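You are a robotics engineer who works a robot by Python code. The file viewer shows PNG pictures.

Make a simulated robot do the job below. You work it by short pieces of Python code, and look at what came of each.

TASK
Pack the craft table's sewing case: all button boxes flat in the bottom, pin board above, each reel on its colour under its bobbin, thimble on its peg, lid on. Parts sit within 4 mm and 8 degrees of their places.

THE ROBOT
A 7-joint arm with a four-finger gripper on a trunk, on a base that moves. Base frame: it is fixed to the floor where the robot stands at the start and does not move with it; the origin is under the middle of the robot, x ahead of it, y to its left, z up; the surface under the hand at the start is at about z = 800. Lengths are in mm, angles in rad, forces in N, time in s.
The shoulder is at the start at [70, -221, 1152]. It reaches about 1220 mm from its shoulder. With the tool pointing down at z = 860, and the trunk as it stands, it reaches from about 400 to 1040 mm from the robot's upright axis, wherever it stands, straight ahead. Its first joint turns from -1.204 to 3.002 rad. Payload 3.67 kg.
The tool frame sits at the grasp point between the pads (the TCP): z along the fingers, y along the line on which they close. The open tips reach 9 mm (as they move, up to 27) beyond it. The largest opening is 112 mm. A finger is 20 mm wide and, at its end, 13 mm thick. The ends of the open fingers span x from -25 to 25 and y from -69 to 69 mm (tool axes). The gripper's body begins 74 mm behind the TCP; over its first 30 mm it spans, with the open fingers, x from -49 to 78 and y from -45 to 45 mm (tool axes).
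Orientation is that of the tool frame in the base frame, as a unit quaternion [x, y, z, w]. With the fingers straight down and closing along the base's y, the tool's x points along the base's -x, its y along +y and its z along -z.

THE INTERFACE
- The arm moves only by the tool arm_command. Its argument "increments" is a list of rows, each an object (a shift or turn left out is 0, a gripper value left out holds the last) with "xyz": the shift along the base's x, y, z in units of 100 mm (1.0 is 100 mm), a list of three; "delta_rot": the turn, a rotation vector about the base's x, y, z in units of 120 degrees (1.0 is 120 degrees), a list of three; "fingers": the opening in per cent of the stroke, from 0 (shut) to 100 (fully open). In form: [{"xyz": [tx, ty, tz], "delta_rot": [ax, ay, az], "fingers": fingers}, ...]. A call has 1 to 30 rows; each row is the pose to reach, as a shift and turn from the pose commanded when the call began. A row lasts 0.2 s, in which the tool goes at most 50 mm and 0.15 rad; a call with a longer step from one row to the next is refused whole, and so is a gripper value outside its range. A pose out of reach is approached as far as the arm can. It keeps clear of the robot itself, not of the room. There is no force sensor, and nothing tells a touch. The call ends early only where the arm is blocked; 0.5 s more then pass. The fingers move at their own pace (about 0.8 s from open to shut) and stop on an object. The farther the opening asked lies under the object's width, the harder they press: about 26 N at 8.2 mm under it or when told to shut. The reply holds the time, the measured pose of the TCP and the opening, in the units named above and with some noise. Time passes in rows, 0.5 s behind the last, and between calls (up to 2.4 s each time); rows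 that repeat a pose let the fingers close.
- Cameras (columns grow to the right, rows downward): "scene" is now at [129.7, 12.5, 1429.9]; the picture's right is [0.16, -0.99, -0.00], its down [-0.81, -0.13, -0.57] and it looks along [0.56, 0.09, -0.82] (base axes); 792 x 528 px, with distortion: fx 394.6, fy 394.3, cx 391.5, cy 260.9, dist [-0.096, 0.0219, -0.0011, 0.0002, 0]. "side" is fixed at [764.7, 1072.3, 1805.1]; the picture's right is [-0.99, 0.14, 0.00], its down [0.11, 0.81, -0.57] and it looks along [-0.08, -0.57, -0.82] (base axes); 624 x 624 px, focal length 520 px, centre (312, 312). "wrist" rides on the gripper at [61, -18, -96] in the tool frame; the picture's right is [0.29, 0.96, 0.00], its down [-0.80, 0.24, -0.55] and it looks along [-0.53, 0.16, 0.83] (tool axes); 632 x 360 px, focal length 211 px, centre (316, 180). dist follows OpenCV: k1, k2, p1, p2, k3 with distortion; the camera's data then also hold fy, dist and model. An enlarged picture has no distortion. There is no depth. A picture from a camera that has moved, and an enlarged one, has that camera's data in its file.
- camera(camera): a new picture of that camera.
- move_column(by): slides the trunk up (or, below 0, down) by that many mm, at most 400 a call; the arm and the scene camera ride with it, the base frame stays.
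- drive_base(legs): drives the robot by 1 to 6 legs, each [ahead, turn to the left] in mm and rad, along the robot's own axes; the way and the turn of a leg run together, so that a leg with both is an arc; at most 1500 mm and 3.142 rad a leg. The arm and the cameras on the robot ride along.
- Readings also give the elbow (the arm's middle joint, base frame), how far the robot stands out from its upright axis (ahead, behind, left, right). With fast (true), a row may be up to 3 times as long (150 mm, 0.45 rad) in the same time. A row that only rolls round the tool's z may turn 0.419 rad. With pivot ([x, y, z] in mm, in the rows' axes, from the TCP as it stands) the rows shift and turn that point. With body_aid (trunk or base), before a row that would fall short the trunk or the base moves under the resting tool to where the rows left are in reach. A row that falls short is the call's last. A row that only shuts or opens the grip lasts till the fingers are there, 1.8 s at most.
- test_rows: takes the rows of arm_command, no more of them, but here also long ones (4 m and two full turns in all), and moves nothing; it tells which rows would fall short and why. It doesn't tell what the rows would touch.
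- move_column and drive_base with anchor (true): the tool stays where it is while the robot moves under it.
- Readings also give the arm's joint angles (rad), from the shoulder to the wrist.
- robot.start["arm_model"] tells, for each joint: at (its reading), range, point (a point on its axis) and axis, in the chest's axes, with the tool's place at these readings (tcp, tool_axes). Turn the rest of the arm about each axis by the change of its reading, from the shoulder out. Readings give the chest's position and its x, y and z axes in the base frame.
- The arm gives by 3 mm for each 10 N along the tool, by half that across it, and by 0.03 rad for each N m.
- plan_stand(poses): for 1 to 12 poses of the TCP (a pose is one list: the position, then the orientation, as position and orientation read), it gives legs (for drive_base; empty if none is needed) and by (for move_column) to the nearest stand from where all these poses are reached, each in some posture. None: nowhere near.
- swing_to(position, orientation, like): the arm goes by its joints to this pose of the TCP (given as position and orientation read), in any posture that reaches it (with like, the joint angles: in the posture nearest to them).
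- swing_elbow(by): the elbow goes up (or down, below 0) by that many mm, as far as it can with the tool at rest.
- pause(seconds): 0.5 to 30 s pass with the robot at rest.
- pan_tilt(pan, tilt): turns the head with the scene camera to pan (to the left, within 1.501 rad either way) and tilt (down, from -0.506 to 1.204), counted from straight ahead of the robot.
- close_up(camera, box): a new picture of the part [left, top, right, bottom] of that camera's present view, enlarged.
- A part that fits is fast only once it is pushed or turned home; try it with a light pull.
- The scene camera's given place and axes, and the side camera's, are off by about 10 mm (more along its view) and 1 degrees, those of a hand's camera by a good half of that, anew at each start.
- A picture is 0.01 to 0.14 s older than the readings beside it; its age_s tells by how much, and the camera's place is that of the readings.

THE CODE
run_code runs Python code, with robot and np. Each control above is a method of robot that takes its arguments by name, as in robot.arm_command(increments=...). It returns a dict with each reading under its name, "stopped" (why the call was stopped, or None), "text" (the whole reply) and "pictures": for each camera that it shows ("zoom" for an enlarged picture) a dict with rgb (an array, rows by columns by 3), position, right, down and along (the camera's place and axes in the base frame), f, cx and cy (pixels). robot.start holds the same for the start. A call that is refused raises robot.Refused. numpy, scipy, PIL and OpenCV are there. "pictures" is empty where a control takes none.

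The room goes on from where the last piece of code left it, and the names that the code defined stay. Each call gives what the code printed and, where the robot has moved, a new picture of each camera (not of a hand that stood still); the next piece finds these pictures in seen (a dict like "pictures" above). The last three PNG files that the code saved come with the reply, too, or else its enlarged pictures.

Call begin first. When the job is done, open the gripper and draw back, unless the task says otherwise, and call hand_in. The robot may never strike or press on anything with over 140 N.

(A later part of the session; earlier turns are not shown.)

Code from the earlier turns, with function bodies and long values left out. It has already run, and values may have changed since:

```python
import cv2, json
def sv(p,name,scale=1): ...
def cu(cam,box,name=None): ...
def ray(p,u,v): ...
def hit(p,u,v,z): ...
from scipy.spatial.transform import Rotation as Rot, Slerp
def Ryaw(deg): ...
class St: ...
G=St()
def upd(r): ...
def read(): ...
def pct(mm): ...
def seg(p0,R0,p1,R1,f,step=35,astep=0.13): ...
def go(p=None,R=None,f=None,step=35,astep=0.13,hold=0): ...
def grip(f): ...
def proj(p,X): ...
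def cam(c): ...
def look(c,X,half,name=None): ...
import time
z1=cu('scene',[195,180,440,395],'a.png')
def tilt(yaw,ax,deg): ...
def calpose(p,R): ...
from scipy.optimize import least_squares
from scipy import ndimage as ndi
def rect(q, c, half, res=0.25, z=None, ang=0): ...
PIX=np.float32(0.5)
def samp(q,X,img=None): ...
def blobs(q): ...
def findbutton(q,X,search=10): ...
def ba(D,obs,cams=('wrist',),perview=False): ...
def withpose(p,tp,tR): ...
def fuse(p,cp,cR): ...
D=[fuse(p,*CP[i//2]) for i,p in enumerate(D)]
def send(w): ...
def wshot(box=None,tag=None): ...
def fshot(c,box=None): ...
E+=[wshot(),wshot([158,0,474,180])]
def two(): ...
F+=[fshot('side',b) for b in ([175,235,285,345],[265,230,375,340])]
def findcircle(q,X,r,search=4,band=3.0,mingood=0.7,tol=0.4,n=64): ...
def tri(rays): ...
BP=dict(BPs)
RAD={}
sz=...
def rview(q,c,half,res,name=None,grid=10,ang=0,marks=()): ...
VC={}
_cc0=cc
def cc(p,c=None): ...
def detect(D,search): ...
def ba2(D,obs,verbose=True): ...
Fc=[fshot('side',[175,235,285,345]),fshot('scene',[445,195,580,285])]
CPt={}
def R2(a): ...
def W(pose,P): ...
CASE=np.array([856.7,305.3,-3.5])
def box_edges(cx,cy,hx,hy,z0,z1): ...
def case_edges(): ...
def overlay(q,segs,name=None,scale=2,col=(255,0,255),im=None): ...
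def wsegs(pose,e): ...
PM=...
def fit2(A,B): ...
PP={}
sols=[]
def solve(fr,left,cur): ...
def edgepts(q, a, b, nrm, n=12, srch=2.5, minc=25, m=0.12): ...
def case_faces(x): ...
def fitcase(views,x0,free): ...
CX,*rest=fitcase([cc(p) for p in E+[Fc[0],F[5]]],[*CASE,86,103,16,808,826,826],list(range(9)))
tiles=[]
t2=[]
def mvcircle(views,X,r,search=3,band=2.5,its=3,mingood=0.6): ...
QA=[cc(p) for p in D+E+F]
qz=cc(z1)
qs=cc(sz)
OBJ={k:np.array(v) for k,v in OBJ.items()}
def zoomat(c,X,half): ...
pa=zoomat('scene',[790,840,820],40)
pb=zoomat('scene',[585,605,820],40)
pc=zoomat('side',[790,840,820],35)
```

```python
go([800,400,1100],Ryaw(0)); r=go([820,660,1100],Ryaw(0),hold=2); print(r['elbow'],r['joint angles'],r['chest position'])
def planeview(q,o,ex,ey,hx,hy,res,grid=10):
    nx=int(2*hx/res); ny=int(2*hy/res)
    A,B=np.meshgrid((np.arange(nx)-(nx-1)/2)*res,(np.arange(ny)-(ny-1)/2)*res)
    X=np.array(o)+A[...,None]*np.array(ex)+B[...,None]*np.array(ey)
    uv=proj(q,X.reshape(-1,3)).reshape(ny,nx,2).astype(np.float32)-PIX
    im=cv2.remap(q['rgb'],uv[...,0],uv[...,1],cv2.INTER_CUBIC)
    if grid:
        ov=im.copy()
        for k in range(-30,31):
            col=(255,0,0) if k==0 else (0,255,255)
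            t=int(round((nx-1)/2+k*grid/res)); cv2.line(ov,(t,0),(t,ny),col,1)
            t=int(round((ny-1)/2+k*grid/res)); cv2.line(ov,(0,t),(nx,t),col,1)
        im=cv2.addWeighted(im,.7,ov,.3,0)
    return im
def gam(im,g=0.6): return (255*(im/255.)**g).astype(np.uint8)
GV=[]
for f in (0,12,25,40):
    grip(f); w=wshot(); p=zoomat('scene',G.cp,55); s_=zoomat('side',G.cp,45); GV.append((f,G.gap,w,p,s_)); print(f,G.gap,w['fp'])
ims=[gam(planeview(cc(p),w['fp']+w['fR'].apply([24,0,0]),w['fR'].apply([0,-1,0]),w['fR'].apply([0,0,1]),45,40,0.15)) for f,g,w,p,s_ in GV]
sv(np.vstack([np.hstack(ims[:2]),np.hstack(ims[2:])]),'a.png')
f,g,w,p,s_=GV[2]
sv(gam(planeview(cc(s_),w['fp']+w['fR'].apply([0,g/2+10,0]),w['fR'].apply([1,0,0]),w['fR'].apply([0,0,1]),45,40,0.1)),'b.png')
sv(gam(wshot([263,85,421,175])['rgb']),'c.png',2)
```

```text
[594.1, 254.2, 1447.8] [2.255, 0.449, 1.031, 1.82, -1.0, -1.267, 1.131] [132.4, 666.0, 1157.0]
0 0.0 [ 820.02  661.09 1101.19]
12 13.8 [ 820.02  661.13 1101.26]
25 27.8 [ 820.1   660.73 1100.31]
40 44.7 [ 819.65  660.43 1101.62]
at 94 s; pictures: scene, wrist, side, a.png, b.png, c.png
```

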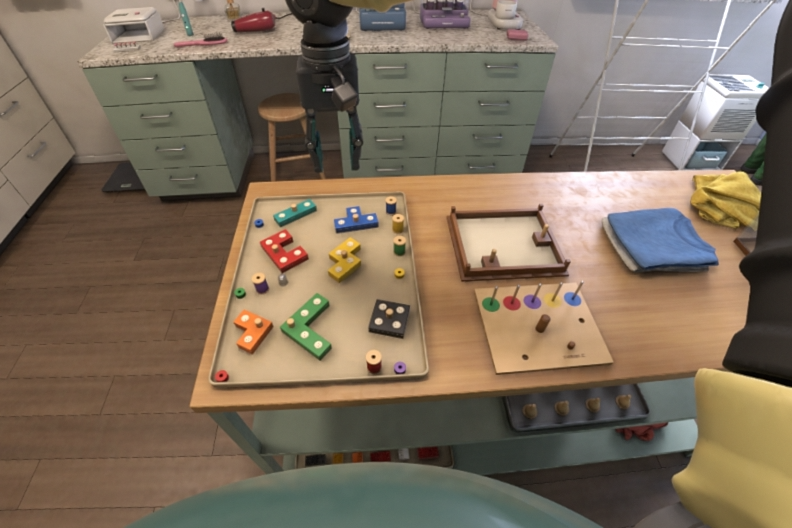

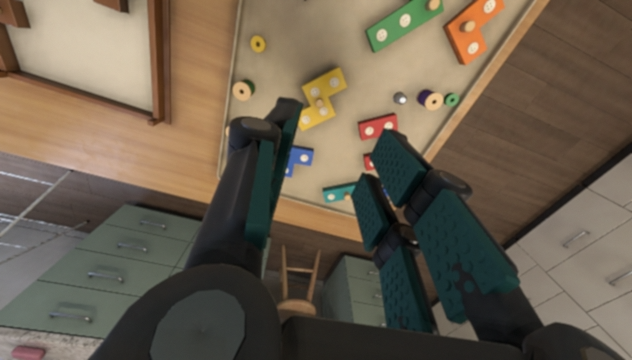

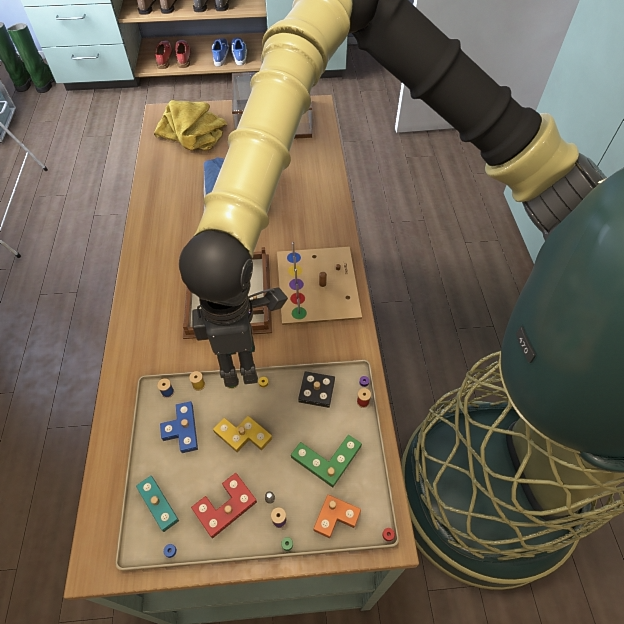

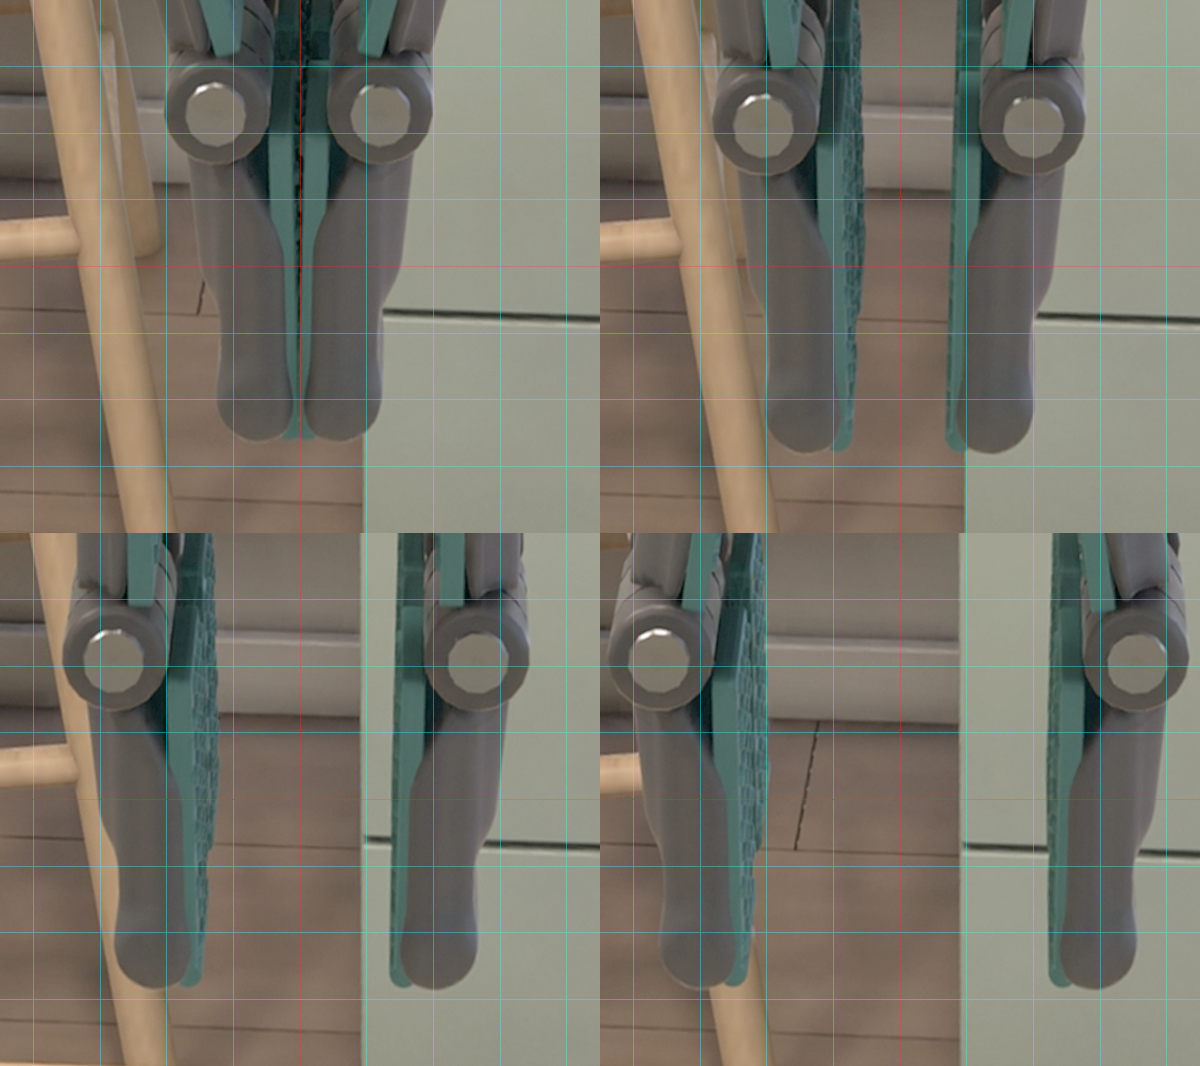

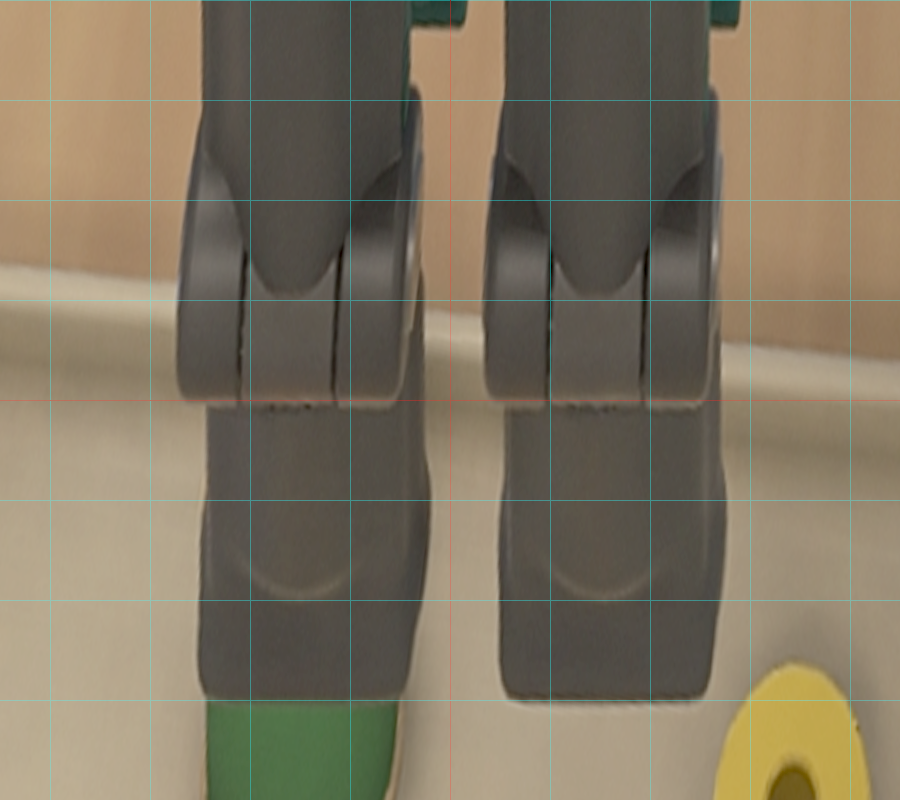

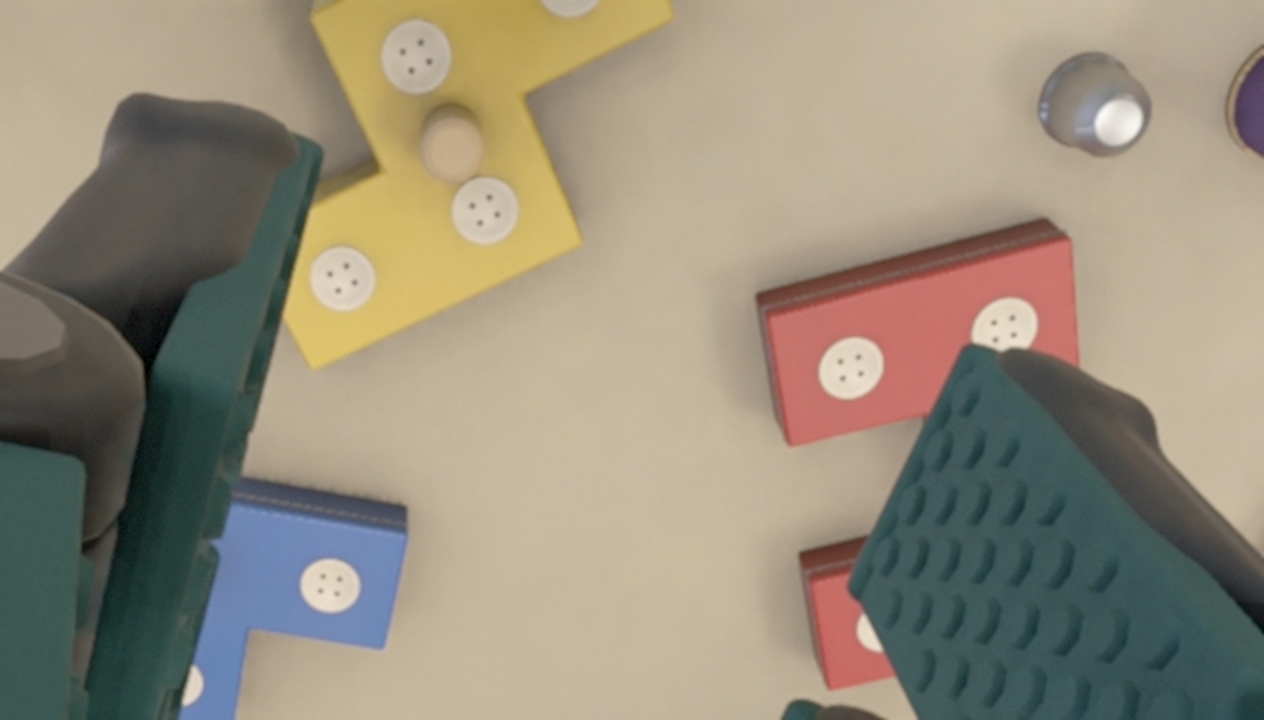

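```python
CASE=CX[:3].copy()
SOL={n:v[0] for n,v in sols[0].items()}
def target(n,rot=None):
    x,y,r_=SOL[n]; r_=r_ if rot is None else rot
    return np.r_[W(CASE,[(x,y,0)])[0,:2],CASE[2]+r_]
def onview(q,X):
    if (X-q['position'])@q['along']<30: return False
    u,v=proj(q,X)[0]; H,W_=q['rgb'].shape[:2]; return 5<u<W_-5 and 5<v<H-5
def static_obs(q,search=2.5):
    o=[]
    for k,X in BP.items():
        if not onview(q,X): continue
        r=findcircle(q,X,RAD[k],search) if k in RAD else findbutton(q,X,search)
        if r is not None: o.append((k,proj(q,r[0])[0]))
    return o
def locate(ps,verbose=True):
    # refine the pose of one view (several crops) on static landmarks
    vid=ps[0]['vid']; O=[(p,k,uv) for p in ps for k,uv in static_obs(cc(p))]
    sig=np.array([.45]*3+[.0013]*3) if ps[0]['cam']=='wrist' else np.array([.8]*3+[.002]*3)
    def f(x):
        e=[]
        for p,k,uv in O:
            q=_cc0(_cc0(p),x); d=(BP[k]-q['position'])@q['along']; e+=list((proj(q,BP[k])[0]-uv)*d/q['f']/(0.06+0.15*d/q['f']))
        e=np.array(e); return np.r_[np.sign(e)*np.sqrt(4*np.log1p(e*e/4)),x/sig]
    s=least_squares(f,np.zeros(6),x_scale=sig); VC[vid]=s.x
    if verbose: print('locate',vid,len(O),s.x[:3],np.degrees(s.x[3:]),'rms',np.sqrt(np.mean(s.fun[:-6]**2)) if O else None)
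def truetool(p):
    q=cc(p); q0=_cc0(withpose(p,np.zeros(3),Rot.identity()))
    M=np.stack([q['right'],q['down'],q['along']],1); M0=np.stack([q0['right'],q0['down'],q0['along']],1)
    R=Rot.from_matrix(M@M0.T); return q['position']-R.apply(q0['position']),R
for p in (D+E)[::2]:
    t_,R_=truetool(p); print(p['cp'],t_-p['cp'],np.degrees((R_*p['cR'].inv()).as_rotvec()))
yaw=PP['black'][2]
go([*PP['black'][:2],930],Ryaw(yaw),f=22)
r=go([*PP['black'][:2],872],step=20,hold=2)
ws=[wshot(),wshot([158,0,474,180])]; locate(ws); t_,R_=truetool(ws[0]); print(t_-G.cp,np.degrees((R_*G.cR.inv()).as_rotvec()),G.p-G.cp)
sv(ws[1],'a.png',2)
sv(zoomat('scene',[*PP['black'][:2],840],50),'b.png'); sv(zoomat('side',[*PP['black'][:2],840],45),'c.png')
```

```text
[ 800.  720. 1000.] [0.51 0.56 0.92] [ 0.06 -0.16 -0.12]
[780. 700. 980.] [-0.14 -0.25  0.89] [-0.1  -0.17 -0.12]
[ 800.  720. 1000.] [ 0.3  -0.62  0.48] [-0.16 -0.14 -0.11]
[800. 720. 990.] [0.08 0.44 0.1 ] [-0.01  0.04  0.16]
[800. 700. 990.] [0.59 0.57 0.31] [-0.01 -0.06  0.16]
[790. 700. 990.] [ 0.09  1.2  -0.3 ] [ 0.05 -0.06 -0.14]
[850. 720. 920.] [0.41 1.41 0.55] [-0.16  0.17 -0.17]
[900. 680. 920.] [-0.13  0.96 -0.01] [0.02 0.22 0.3 ]
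[800. 720. 990.] [-0.05  0.64 -0.66] [-0.07  0.2  -0.06]
[760. 740. 920.] [0.24 0.22 0.07] [0.05 0.01 0.19]
[920. 700. 920.] [ 1.13 -0.82 -0.31] [-0.   -0.05 -0.08]
[820. 680. 990.] [ 1.71  1.15 -0.67] [ 0.2  -0.01 -0.  ]
[820. 700. 980.] [ 0.23  0.71 -0.25] [-0.  -0.   0.1]
[ 820.  720. 1100.] [0.89 0.08 0.38] [-0.   -0.02 -0.12]
[ 850.  300. 1000.] [-0.35  0.96 -0.28] [ 0.08 -0.08 -0.11]
[800. 300. 980.] [ 0.11 -0.25 -0.03] [ 0.21 -0.18 -0.18]
[700. 300. 980.] [-1.4  -0.91  0.58] [ 0.16 -0.01 -0.18]
[ 920.  330. 1000.] [-1.48 -0.67  0.08] [-0.03  0.05  0.21]
[ 760.  370. 1000.] [-0.31 -0.04  0.45] [-0.13 -0.07  0.08]
[ 880.  380. 1000.] [ 0.86 -0.09 -0.15] [-0.09 -0.08  0.12]
[ 780.  290. 1000.] [ 0.01 -0.85  0.29] [ 0.11  0.13 -0.14]
[ 640.  290. 1000.] [-0.13 -0.45 -0.42] [ 0.    0.09 -0.23]
[ 720.  380. 1000.] [0.25 0.24 0.84] [-0.03  0.24  0.13]
[ 700.  330. 1000.] [-0.2   0.54  0.35] [ 0.06  0.15 -0.07]
[ 780.  480. 1050.] [0.02 0.87 0.33] [ 0.11  0.14 -0.04]
[ 760.  560. 1150.] [1.49 1.72 0.16] [ 0.17  0.07 -0.17]
locate 123 10 [ 0.14  0.51 -0.33] [ 0.03 -0.05 -0.1 ] rms 0.3688407087895513
[0.75 1.43 1.79] [-0.18  0.02  0.04] [0.9  1.37 1.8 ]
at 97 s; pictures: scene, wrist, side, a.png, b.png, c.png
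```

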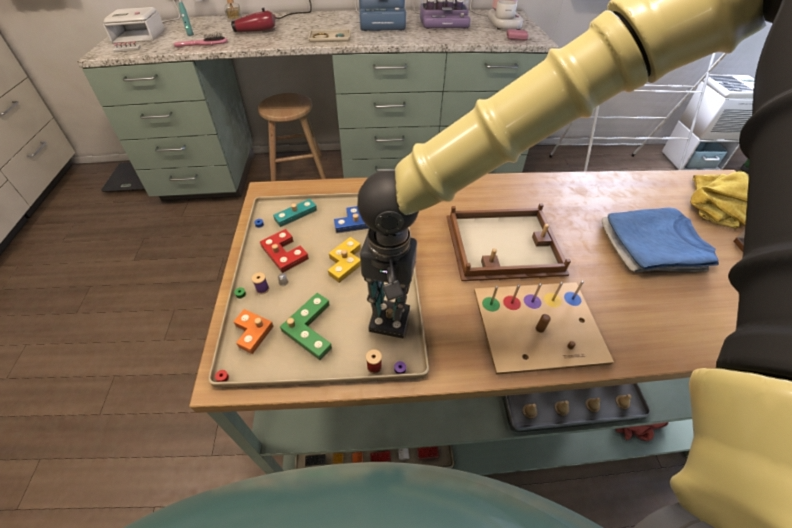

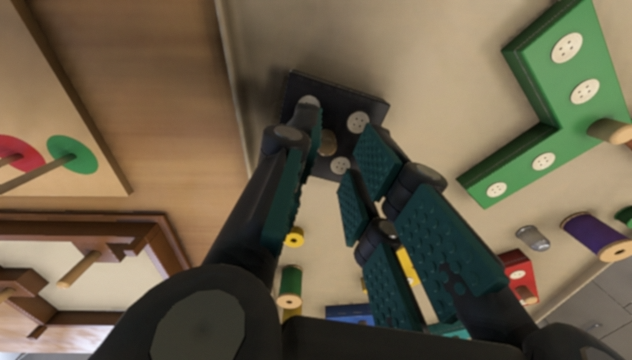

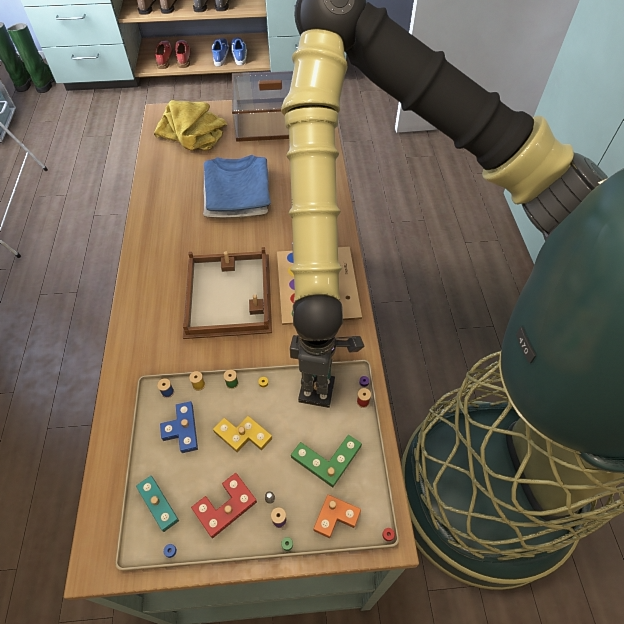

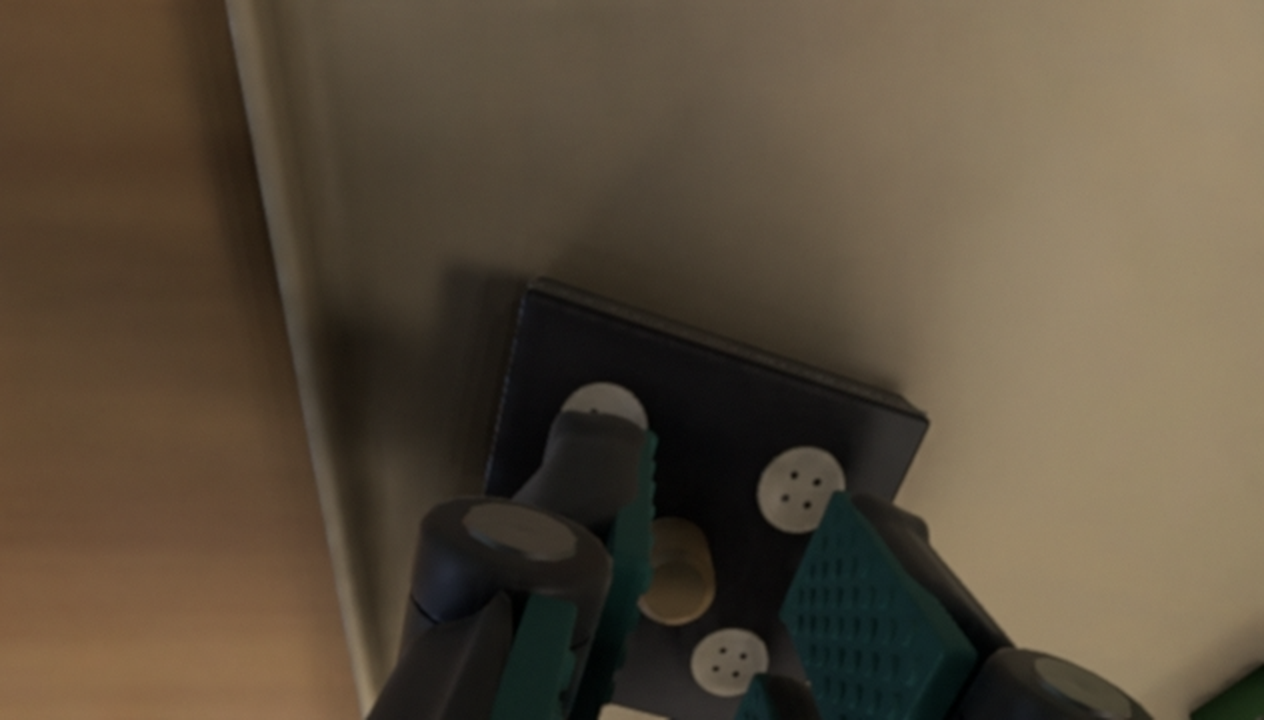

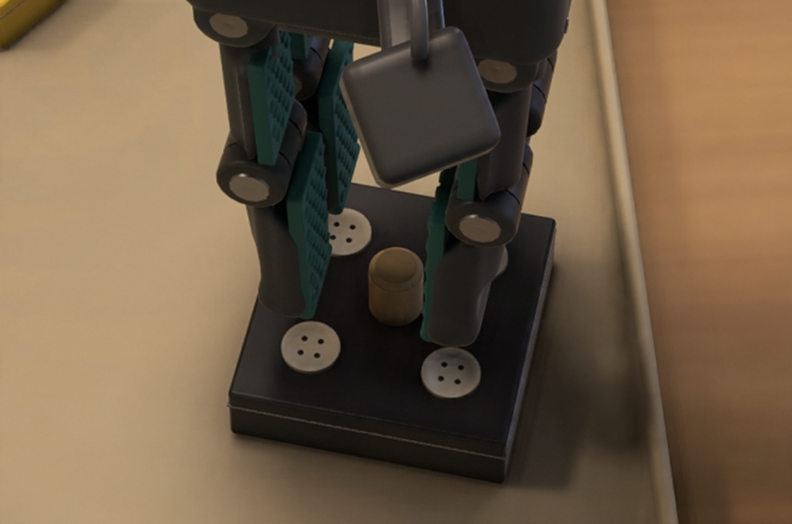

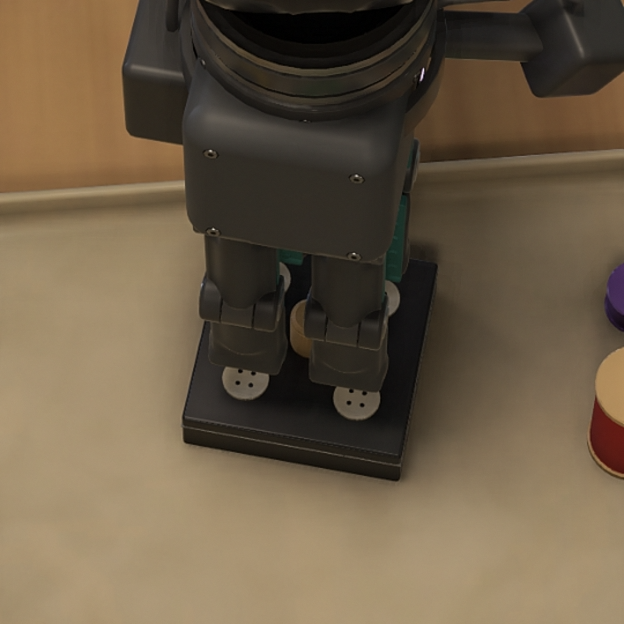

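```python
def where(zoom=False,verbose=False):
    ws=[wshot()]+([wshot([158,0,474,180])] if zoom else []); locate(ws,verbose); G.ws=ws
    return truetool(ws[0])
def servo(tp,its=3,tol=0.4,zoom=False):
    tp=np.array(tp,float)
    for i in range(its+1):
        t_,R_=where(zoom); e=tp-t_
        print('  servo err',e,'cmd-true',G.cp-t_,'read-true',G.p-t_)
        if np.abs(e).max()<tol or i==its: break
        go(G.cp+e,hold=1)
    return t_
off=G.cp-t_
go(np.r_[PP['black'][:2],858]+off,step=8,hold=1)
servo(np.r_[PP['black'][:2],858])
go(G.cp-[0,0,6],step=4,hold=1)
servo(np.r_[PP['black'][:2],852],its=1)
sv(zoomat('scene',[*PP['black'][:2],830],40),'a.png')
r=grip(pct(4)); print('gap',G.gap)
sv(zoomat('scene',[*PP['black'][:2],830],40),'b.png'); sv(zoomat('side',[*PP['black'][:2],830],35),'c.png')
```

```text
servo err [1.18 1.   0.56] cmd-true [ 0.43 -0.43 -1.23] read-true [-0.22  1.16 -1.34]
  servo err [-0.1  -0.36  0.64] cmd-true [ 0.33 -0.8  -0.59] read-true [-0.8   0.2   0.44]
  servo err [-0.4  -0.25 -0.42] cmd-true [-0.07 -1.05 -1.01] read-true [0.7  0.32 0.08]
  servo err [ 0.18 -0.15  0.17] cmd-true [ 0.11 -1.2  -0.84] read-true [ 0.18  0.21 -0.73]
  servo err [-0.08  0.17 -0.07] cmd-true [-0.16 -0.87 -1.08] read-true [0.62 0.34 0.33]
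gap 7.5
at 101 s; pictures: scene, wrist, side, a.png, b.png, c.png
```

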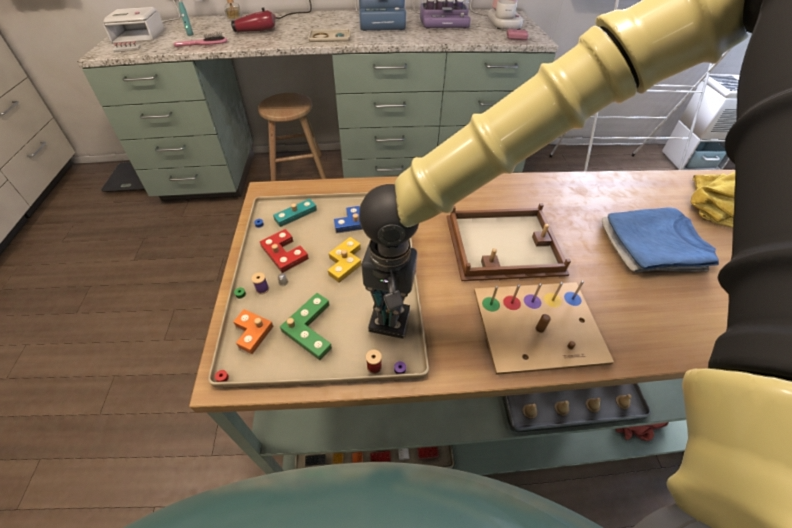

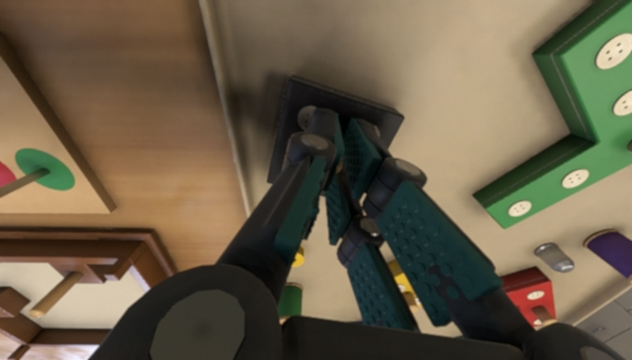

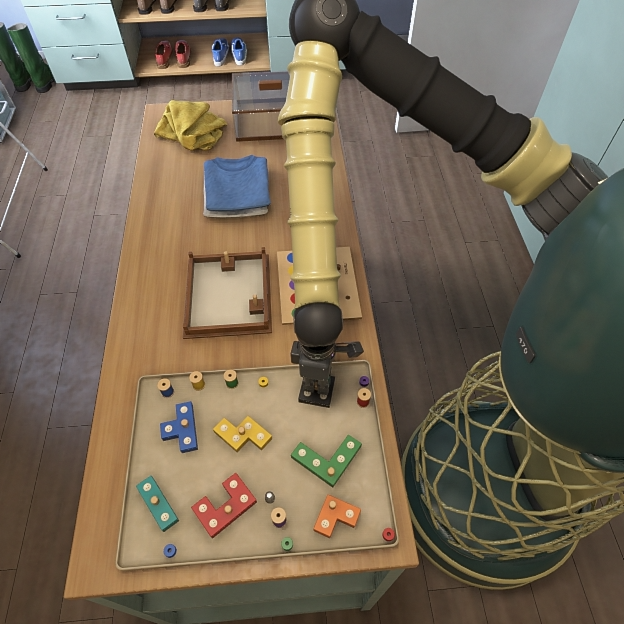

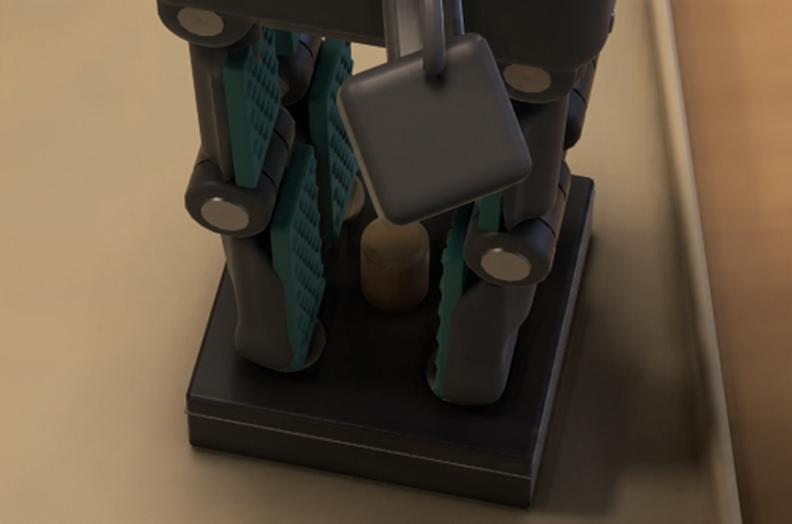

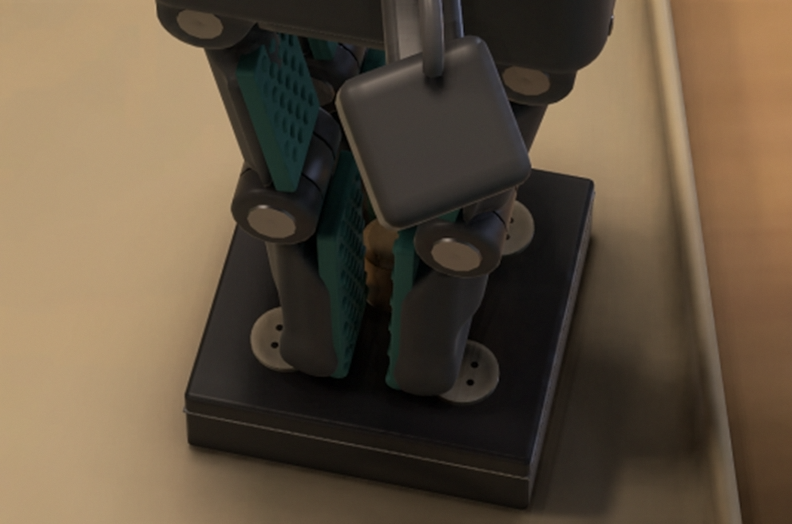

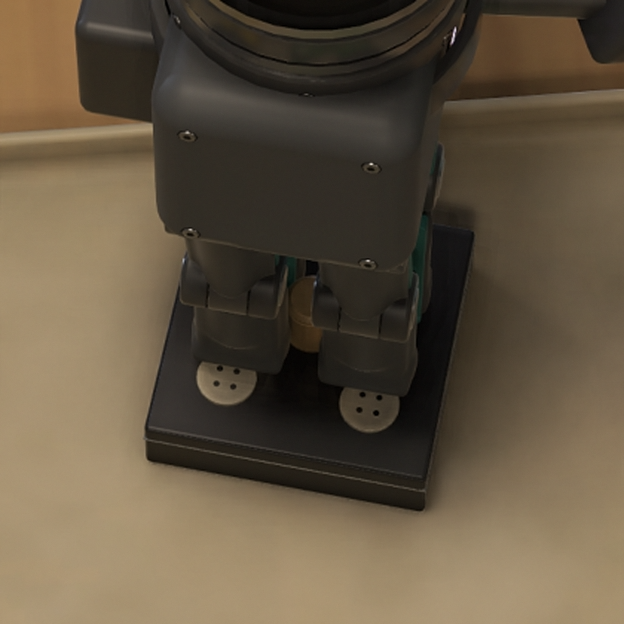

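```python
def outline(cells,ins):
    cs=set(cells); E_={}
    for x,y in cells:
        for (dx,dy) in((1,0),(0,1),(-1,0),(0,-1)):
            if (x+34*dx,y+34*dy) not in cs:
                E_[(x+17*dx+17*dy,y+17*dy-17*dx)]=((x+17*dx-17*dy,y+17*dy+17*dx),(dx,dy))
    p=min(E_); L=[]; p0=p
    while True:
        n,nr=E_[p]; L.append((p,nr)); p=n
        if p==p0: break
    V=[(np.array(L[i][0])-ins*(np.array(L[i][1])+np.array(L[i-1][1])),L[i][1]) for i in range(len(L)) if L[i][1]!=L[i-1][1]]
    return [(V[i][0],V[(i+1)%len(V)][0],np.array(V[i][1],float)) for i in range(len(V))]
DIM=dict(ins=1.0,top=-1.4,bot=-19.0)   # piece frame: z=0 at the buttons' tops
class Body:
    def __init__(s,name,p,R): s.name=name; s.p=np.array(p,float); s.R=R; s.faces=[]; s.solids=[]; s.circles=[]; s.col=None
    def w(s,P): return s.R.apply(P)+s.p
    def yaw(s): return s.R.as_euler('zyx',degrees=True)[0]
    def tilt(s): return np.degrees(s.R.apply([0,0,1])[:2])
def Rz(a): return Rot.from_euler('z',a,degrees=True)
HUE={'teal':(150,200),'blue':(205,245),'red':(345,375),'yellow':(38,58),'orange':(12,32),'green':(95,150)}
def iscol(c,n):
    mx,mn=max(c),min(c); sat=(mx-mn)/(mx+1e-6)
    h=cv2.cvtColor(np.float32([[c]])/255,cv2.COLOR_RGB2HSV)[0,0,0]
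    if n=='black': return mx<95 and (sat<0.42 or mx<32)
    if n=='brown': return 5<h<35 and sat>0.25
    if n=='any': return True
    lo,hi=HUE[n]
    return (lo<h<hi or lo<h+360<hi) and sat>(0.55 if n in('yellow','orange') else 0.3)
def mkpiece(n,p,R):
    b=Body(n,p,R); b.col=n; m=PM[n]; i=DIM['ins']
    b.faces=[(a,c,nr,DIM['bot'],DIM['top']) for a,c,nr in outline(m['cells'],i)]
    b.solids=[((x,y,(DIM['bot']+DIM['top'])/2),(17-i-.3,17-i-.3,(DIM['top']-DIM['bot'])/2-.3)) for x,y in m['cells']]
    cs=set(m['cells'])
    for x,y in m['cells']:
        if (x+34,y) in cs: b.solids.append(((x+17,y,b.solids[0][0][2]),b.solids[0][1]))
        if (x,y+34) in cs: b.solids.append(((x,y+17,b.solids[0][0][2]),b.solids[0][1]))
    b.solids.append(((0,0,6),(7,7,8)))
    b.circles=[(np.array([*v,0.]),7.4,'btn') for v in m['b'].values()]
    return b
def mkcase():
    b=Body('case',[*CASE[:2],0],Rz(CASE[2])); b.col='brown'; hx,hy,hb,z0,z1,z2=CX[3:9]
    b.faces=[(np.array(a,float),np.array(c,float),np.array(nn,float),z0,zt) for a,c,nn,zt,n in case_faces(CX)]
    zc=(z0+z1)/2; hz=(z1-z0)/2-.3
    b.solids=[((sx*(hx+4),0,zc),(3.7,hy+8,hz)) for sx in(-1,1)]+[((0,sy*(hy+4),zc),(hx+8,3.7,hz)) for sy in(-1,1)]
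    b.solids+=[((sx*(hx+4),sy*(hy+4),834),(5,5,9)) for sx in(-1,1) for sy in(-1,1)]
    for cx,cy in((0,-85),(-68,51)): b.solids+=[((cx,cy,(z0+z2)/2),(hb-.3,hb-.3,(z2-z0)/2-.3)),((cx,cy,843),(6,6,19))]
    return b
def mkgrip(tp,tR,gap,wrist):
    b=Body('grip',tp,tR); g=gap/2
    for sx in(-1,1):
        for sy in(-1,1):
            b.solids+=[((15*sx,sy*(g+6.3),16),(11,7.3,12.5)),((15*sx,sy*(g+8),-6),(11,9.5,10)),((15*sx,sy*(g+10),-24),(13,11.5,9)),((15*sx,sy*(g+15),-42),(12,13,11)),((15*sx,sy*30,-62),(12,15,11))]
    if not wrist: b.solids+=[((0,0,-140),(38,47,72)),((-45,0,-130),(22,35,35)),((61,-18,-106),(28,28,30)),((0,0,-230),(62,62,60))]
    return b
def blocked(o,X,bodies,eps=1.2):
    X=np.atleast_2d(X); out=np.zeros(len(X),bool)
    for b in bodies:
        if not b.solids: continue
        ol=b.R.inv().apply(o-b.p); Xl=b.R.inv().apply(X-b.p); d=Xl-ol; L=np.linalg.norm(d,axis=1); d=d/L[:,None]; d[np.abs(d)<1e-9]=1e-9
        C=np.array([s[0] for s in b.solids],float); H=np.array([s[1] for s in b.solids],float)
        t1=(C-H-ol)[None]/d[:,None]; t2=(C+H-ol)[None]/d[:,None]
        tn=np.minimum(t1,t2).max(2); tf=np.maximum(t1,t2).min(2)
        out|=((tn<tf)&(tf>0)&(tn<L[:,None]-eps)).any(1)
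    return out
def rays(q,uv):
    uv=np.array(uv,float).reshape(-1,2)
    if q.get('dist') is not None:
        K=np.array([[q['f'],0,q['cx']],[0,q.get('fy',q['f']),q['cy']],[0,0,1.]])
        xy=cv2.undistortPointsIter(uv[:,None],K,np.array(q['dist'],float),None,None,(3,100,1e-9))[:,0]
    else: xy=(uv-[q['cx'],q['cy']])/q['f']
    d=np.c_[xy,np.ones(len(xy))]; return d/np.linalg.norm(d,axis=1)[:,None]
def body_obs(q,b,occ,srch=2.5,sp=4.0):
    # edge points: (uv, a_local, c_local, kind); circle centres: (uv, local)
    Eo=[];Co=[]; o=q['position']; H,W_=q['rgb'].shape[:2]
    for fi,(a,c,nr,z0,z1) in enumerate(b.faces):
        N=b.R.apply([*nr,0]); front=(o-b.w([*a,z0]))@N>0; z=z0 if front else z1
        A,B=b.w([*a,z]),b.w([*c,z]); L=np.linalg.norm(B-A); n=max(2,int((L-6)/sp))
        ts=np.linspace(3/L,1-3/L,n); P=A+np.outer(ts,B-A)
        ok=(P-o)@q['along']>25
        if not ok.any(): continue
        uv=proj(q,P); ok&=(uv[:,0]>6)&(uv[:,0]<W_-6)&(uv[:,1]>6)&(uv[:,1]<H-6)
        if not ok.any(): continue
        ok&=~blocked(o,P+N*0.3,occ)&~blocked(o,P+N*1.5,occ)&~blocked(o,P-N*1.5,[x for x in occ if x is not b])
        if not ok.any(): continue
        P=P[ok]; ss=np.arange(-srch-.6,srch+.61,0.1); dv=(B-A)/L
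        v=np.mean([samp(q,P[:,None]+ss[None,:,None]*N+dv*k) for k in(-1,0,1)],0)
        for i in range(len(P)):
            if np.isnan(v[i]).any(): continue
            g=np.linalg.norm(ndi.gaussian_filter1d(v[i],2.5,axis=0,order=1,mode='nearest'),axis=1); j=g[6:-6].argmax()+6
            if j<=6 or j>=len(ss)-7: continue
            ci=v[i,max(0,j-10):j-5].mean(0); co=v[i,j+6:j+11].mean(0)
            if np.linalg.norm(ci-co)<18 or not iscol(ci,b.col): continue
            if b.col=='brown':
                if not(co.mean()>ci.mean()+12 and co[0]<1.5*co[2] and co[0]>co[2]): continue
            elif b.col!='any' and iscol(co,b.col): continue
            Eo.append((proj(q,P[i]+ss[j]*N)[0],np.r_[a,z],np.r_[c,z],(fi,front)))
    for cl,r,kind in b.circles:
        X=b.w(cl)
        if not onview(q,X) or blocked(o,X[None],occ,3)[0]: continue
        f=findbutton(q,X,max(srch,1.5)) if kind=='btn' else findcircle(q,X,r,srch,band=min(2.5,r*0.6))
        if f is not None: Co.append((proj(q,f[0])[0],cl))
    return Eo,Co
BOD={n:mkpiece(n,[*PP[n][:2],823.15],Rz(PP[n][2])) for n in PP}; BOD['case']=mkcase()
O=[]
for p in D[1::2]+F:
    q=cc(p); occ=list(BOD.values())+([mkgrip(*truetool(p),0,True)] if p['cam']=='wrist' else [])
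    for n in PP:
        for uv,a,c,(fi,fr) in body_obs(q,BOD[n],occ)[0]: O.append((n,fi,fr,BOD[n].R.inv().apply(q['position']-BOD[n].p),BOD[n].R.inv().apply(ray(q,*uv)[1])))
def f(x):
    e=[]
    for n,fi,fr,o,d in O:
        a,c,nr,_,_=BOD[n].faces[fi]; z=x[2] if fr else x[1]; X=o+d*(z-o[2])/d[2]; e.append((X[:2]-a)@nr+x[0]-1)
    return np.array(e)
s=least_squares(f,[1,-1.4,-19],loss='cauchy',f_scale=0.2); print(len(O),s.x,np.median(np.abs(s.fun)))
for n in PP: print(n,sum(o[0]==n for o in O),np.median([e for e,o in zip(s.fun,O) if o[0]==n]))
```

```text
2439 [  0.81  -1.93 -18.34] 0.0985628179263005
teal 184 0.13830497385976037
blue 186 0.04923675847320985
red 588 -0.0007268213517124256
yellow 606 -0.10050516495703499
orange 237 -0.012714016970669428
green 460 0.047862295153187295
black 178 -0.013605290321884178
at 101 s; pictures: none, as the robot has not moved
```

```python
DIM.update(ins=0.8,top=-1.9,bot=-18.35)
for n in PP: BOD[n]=mkpiece(n,BOD[n].p,BOD[n].R)
def estimate(ps,free={},static=None,srch=(3,1.5),useBP=True,verbose=True):
    # free: name -> (sigma_pos(3), sigma_rot(3)); everything else in BOD is static
    names=list(free); vids=sorted(set(p['vid'] for p in ps if p['cam']!='side'),key=str)
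    vcam={p['vid']:p['cam'] for p in ps}
    sig=np.concatenate([np.r_[free[n][0],np.radians(free[n][1])] for n in names]+[np.array([.45]*3+[.0013]*3) if vcam[v]=='wrist' else np.array([.8]*3+[.002]*3) for v in vids])
    P0={n:(BOD[n].p.copy(),BOD[n].R) for n in names}; x=np.zeros(len(sig)); nb=6*len(names)
    for j,v in enumerate(vids): x[nb+6*j:nb+6*j+6]=VC.get(v,0)
    wp=[p for p in ps if p['cam']=='wrist']
    for sr in srch:
        tp,tR=truetool(wp[0]) if wp else (G.p,G.R)
        blocks=[]; cnt={}
        for p in ps:
            q=cc(p); occ=list(BOD.values())+[mkgrip(tp,tR,G.gap,p['cam']=='wrist')]; px=q['f']
            for n,b in BOD.items():
                if static is not None and n not in static and n not in free: continue
                if n not in free and np.linalg.norm(b.p[:2]-tp[:2])>330 and p['cam']=='wrist': continue
                if n not in free and p['cam']=='side': continue
                Eo,Co=body_obs(q,b,occ,sr,4.0 if n in free or n=='case' else 8.0)
                if Eo:
                    keys=[e[3] for e in Eo]; wt=np.array([1/np.sqrt(1+keys.count(k)/4) for k in keys])
                    blocks.append(('e',p,n,rays(q,[e[0] for e in Eo]),np.array([e[1] for e in Eo]),np.array([e[2] for e in Eo]),wt))
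                if Co: blocks.append(('c',p,n,rays(q,[e[0] for e in Co]),np.array([e[1] for e in Co]),None,None))
                if n in free or n=='case': cnt[(p['cam'],n)]=tuple(np.add(cnt.get((p['cam'],n),(0,0)),(len(Eo),len(Co))).tolist())
            if useBP and p['cam']!='side':
                so=static_obs(q,sr)
                if so: blocks.append(('c',p,None,rays(q,[e[1] for e in so]),np.array([BP[e[0]] for e in so]),None,None))
        base={id(p):_cc0(p) for p in ps}
        def f(x,parts=False):
            PB={n:(P0[n][0]+x[6*i:6*i+3],Rot.from_rotvec(x[6*i+3:6*i+6])*P0[n][1]) for i,n in enumerate(names)}
            QQ={}
            for p in ps:
                q=base[id(p)]
                if p['vid'] in vids: q=_cc0(q,x[nb+6*vids.index(p['vid']):][:6])
                QQ[id(p)]=(q['position'],np.stack([q['right'],q['down'],q['along']],1),q['f'])
            out=[]; info=[]
            for kind,p,n,d,A,B,wt in blocks:
                o,M,fq=QQ[id(p)]
                if n is not None:
                    bp,bR=PB[n] if n in PB else (BOD[n].p,BOD[n].R); Rm=bR.as_matrix(); A=A@Rm.T+bp
                    if B is not None: B=B@Rm.T+bp
                if kind=='e':
                    dw=d@M.T; nn=np.cross(dw,B-A); nn/=np.linalg.norm(nn,axis=1)[:,None]
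                    e=np.sum((A-o)*nn,1); dist=np.linalg.norm((A+B)/2-o,axis=1); sg=0.12+0.25*dist/fq; w_=wt
                else:
                    Xc=(A-o)@M; dist=np.linalg.norm(Xc,axis=1); e=(Xc-d*dist[:,None])[:,:2].ravel(); sg=np.repeat(0.08+0.15*dist/fq,2); w_=1
                z=e/sg; out.append(np.sign(z)*np.sqrt(4*np.log1p(z*z/4))*w_); info.append((p['cam'],n,e))
            if parts: return info
            return np.concatenate(out+[x/sig])
        s=least_squares(f,x,x_scale=np.tile([1,1,1,.01,.01,.01],len(x)//6),max_nfev=25); x=s.x
        for i,n in enumerate(names): BOD[n].p=P0[n][0]+x[6*i:6*i+3]; BOD[n].R=Rot.from_rotvec(x[6*i+3:6*i+6])*P0[n][1]
        for j,v in enumerate(vids): VC[v]=x[nb+6*j:nb+6*j+6].copy()
    sd=np.sqrt(np.diag(np.linalg.inv(s.jac.T@s.jac)))
    if verbose:
        for i,n in enumerate(names): print('  ',n,BOD[n].p,'yaw %.2f'%BOD[n].yaw(),'tilt',BOD[n].tilt(),'moved',x[6*i:6*i+3],'sd',sd[6*i:6*i+3],np.degrees(sd[6*i+3:6*i+6]))
        med={}
        for c,n,e in f(x,True):
            if n in free or n=='case': med.setdefault((c,n),[]).extend(np.abs(e))
        print('  ',{k[0][:2]+':'+k[1]:(cnt.get(k),round(float(np.median(v)),2)) for k,v in med.items()})
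    return s
def body_segs(b):
    e=[]
    for a,c,nr,z0,z1 in b.faces: e+=[(b.w([*a,z0]),b.w([*c,z0])),(b.w([*a,z1]),b.w([*c,z1]))]
    for cl,r,k in b.circles:
        P=b.w(cl+r*np.array([[np.cos(t),np.sin(t),0] for t in np.linspace(0,2*np.pi,25)])); e+=list(zip(P[:-1],P[1:]))
    return e
for k in list(BP):
    if k not in RAD: del BP[k]
def boxaround(p,X,half):
    u,v=proj(cc(p),X)[0]; H,W_=p['rgb'].shape[:2]; hw=half; hh=half*H/W_
    u=np.clip(u,hw,W_-hw); v=np.clip(v,hh,H-hh); return [float(u-hw),float(v-hh),float(u+hw),float(v+hh)]
G.scene=fshot('scene'); G.side=fshot('side')
def zoomat(c,X,half): return fshot(c,boxaround(getattr(G,c),X,half))
def shots(X,sc=85,sd=52,wbox=[158,0,474,180]):
    ps=[wshot(),wshot(wbox)]
    if sc: ps.append(zoomat('scene',X,sc))
    if sd: ps.append(zoomat('side',X,sd))
    return ps
def attach(n,tp,tR): G.held=n; G.hp=tR.inv().apply(BOD[n].p-tp); G.hR=tR.inv()*BOD[n].R
def predict(tp,tR): b=BOD[G.held]; b.p=tp+tR.apply(G.hp); b.R=tR*G.hR
def track(X=None,sp=(1.5,1.5,1.0),sr=(1.5,1.5,2),**kw):
    n=G.held; predict(G.cp-G.off,G.cR)
    ps=shots(BOD[n].p if X is None else X,**kw); predict(*truetool(ps[0]))
    estimate(ps,{n:(sp,sr)}); tp,tR=truetool(ps[0]); attach(n,tp,tR); G.off=G.cp-tp; G.ps=ps; G.tp=tp; G.tR=tR
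    print('   in hand',G.hp,'tool',tp,'cmd-true',G.off,'gap',G.gap)
    return ps
def show(ps,names,idx=(1,2,3)):
    sg=[s_ for n in names for s_ in body_segs(BOD[n])]
    for i,nm in zip(idx,'abc'):
        if i<len(ps):
            q=dict(cc(ps[i])); q['rgb']=gam(q['rgb'],0.75); overlay(q,sg,nm+'.png',2 if q['cam']=='wrist' else 1.4)
attach('black',np.r_[PP['black'][:2],852.05],G.cR); G.off=G.cp-np.r_[PP['black'][:2],852.05]
grip(pct(2.0)); print(G.gap)
go(G.cp+[0,0,20],step=7,hold=1)
t=time.time(); ps=track(); print(time.time()-t); show(ps,['black'])
```

```text
7.5
   black [684.16 590.04 843.01] yaw -19.66 tilt [ 0.16 -0.02] moved [-0.02 -0.02  0.03] sd [0.35 0.32 0.82] [1.23 1.14 0.62]
   {'wr:black': ((11, 0), 0.02), 'sc:black': ((4, 0), 0.0), 'sc:case': ((5, 0), 0.0), 'si:black': ((7, 0), 0.0)}
   in hand [-0.11  0.15 28.91] tool [684.02 589.99 871.92] cmd-true [-1.   -0.9  -0.93] gap 7.5
5.889464855194092
at 107 s; pictures: scene, wrist, side, a.png, b.png, c.png
```

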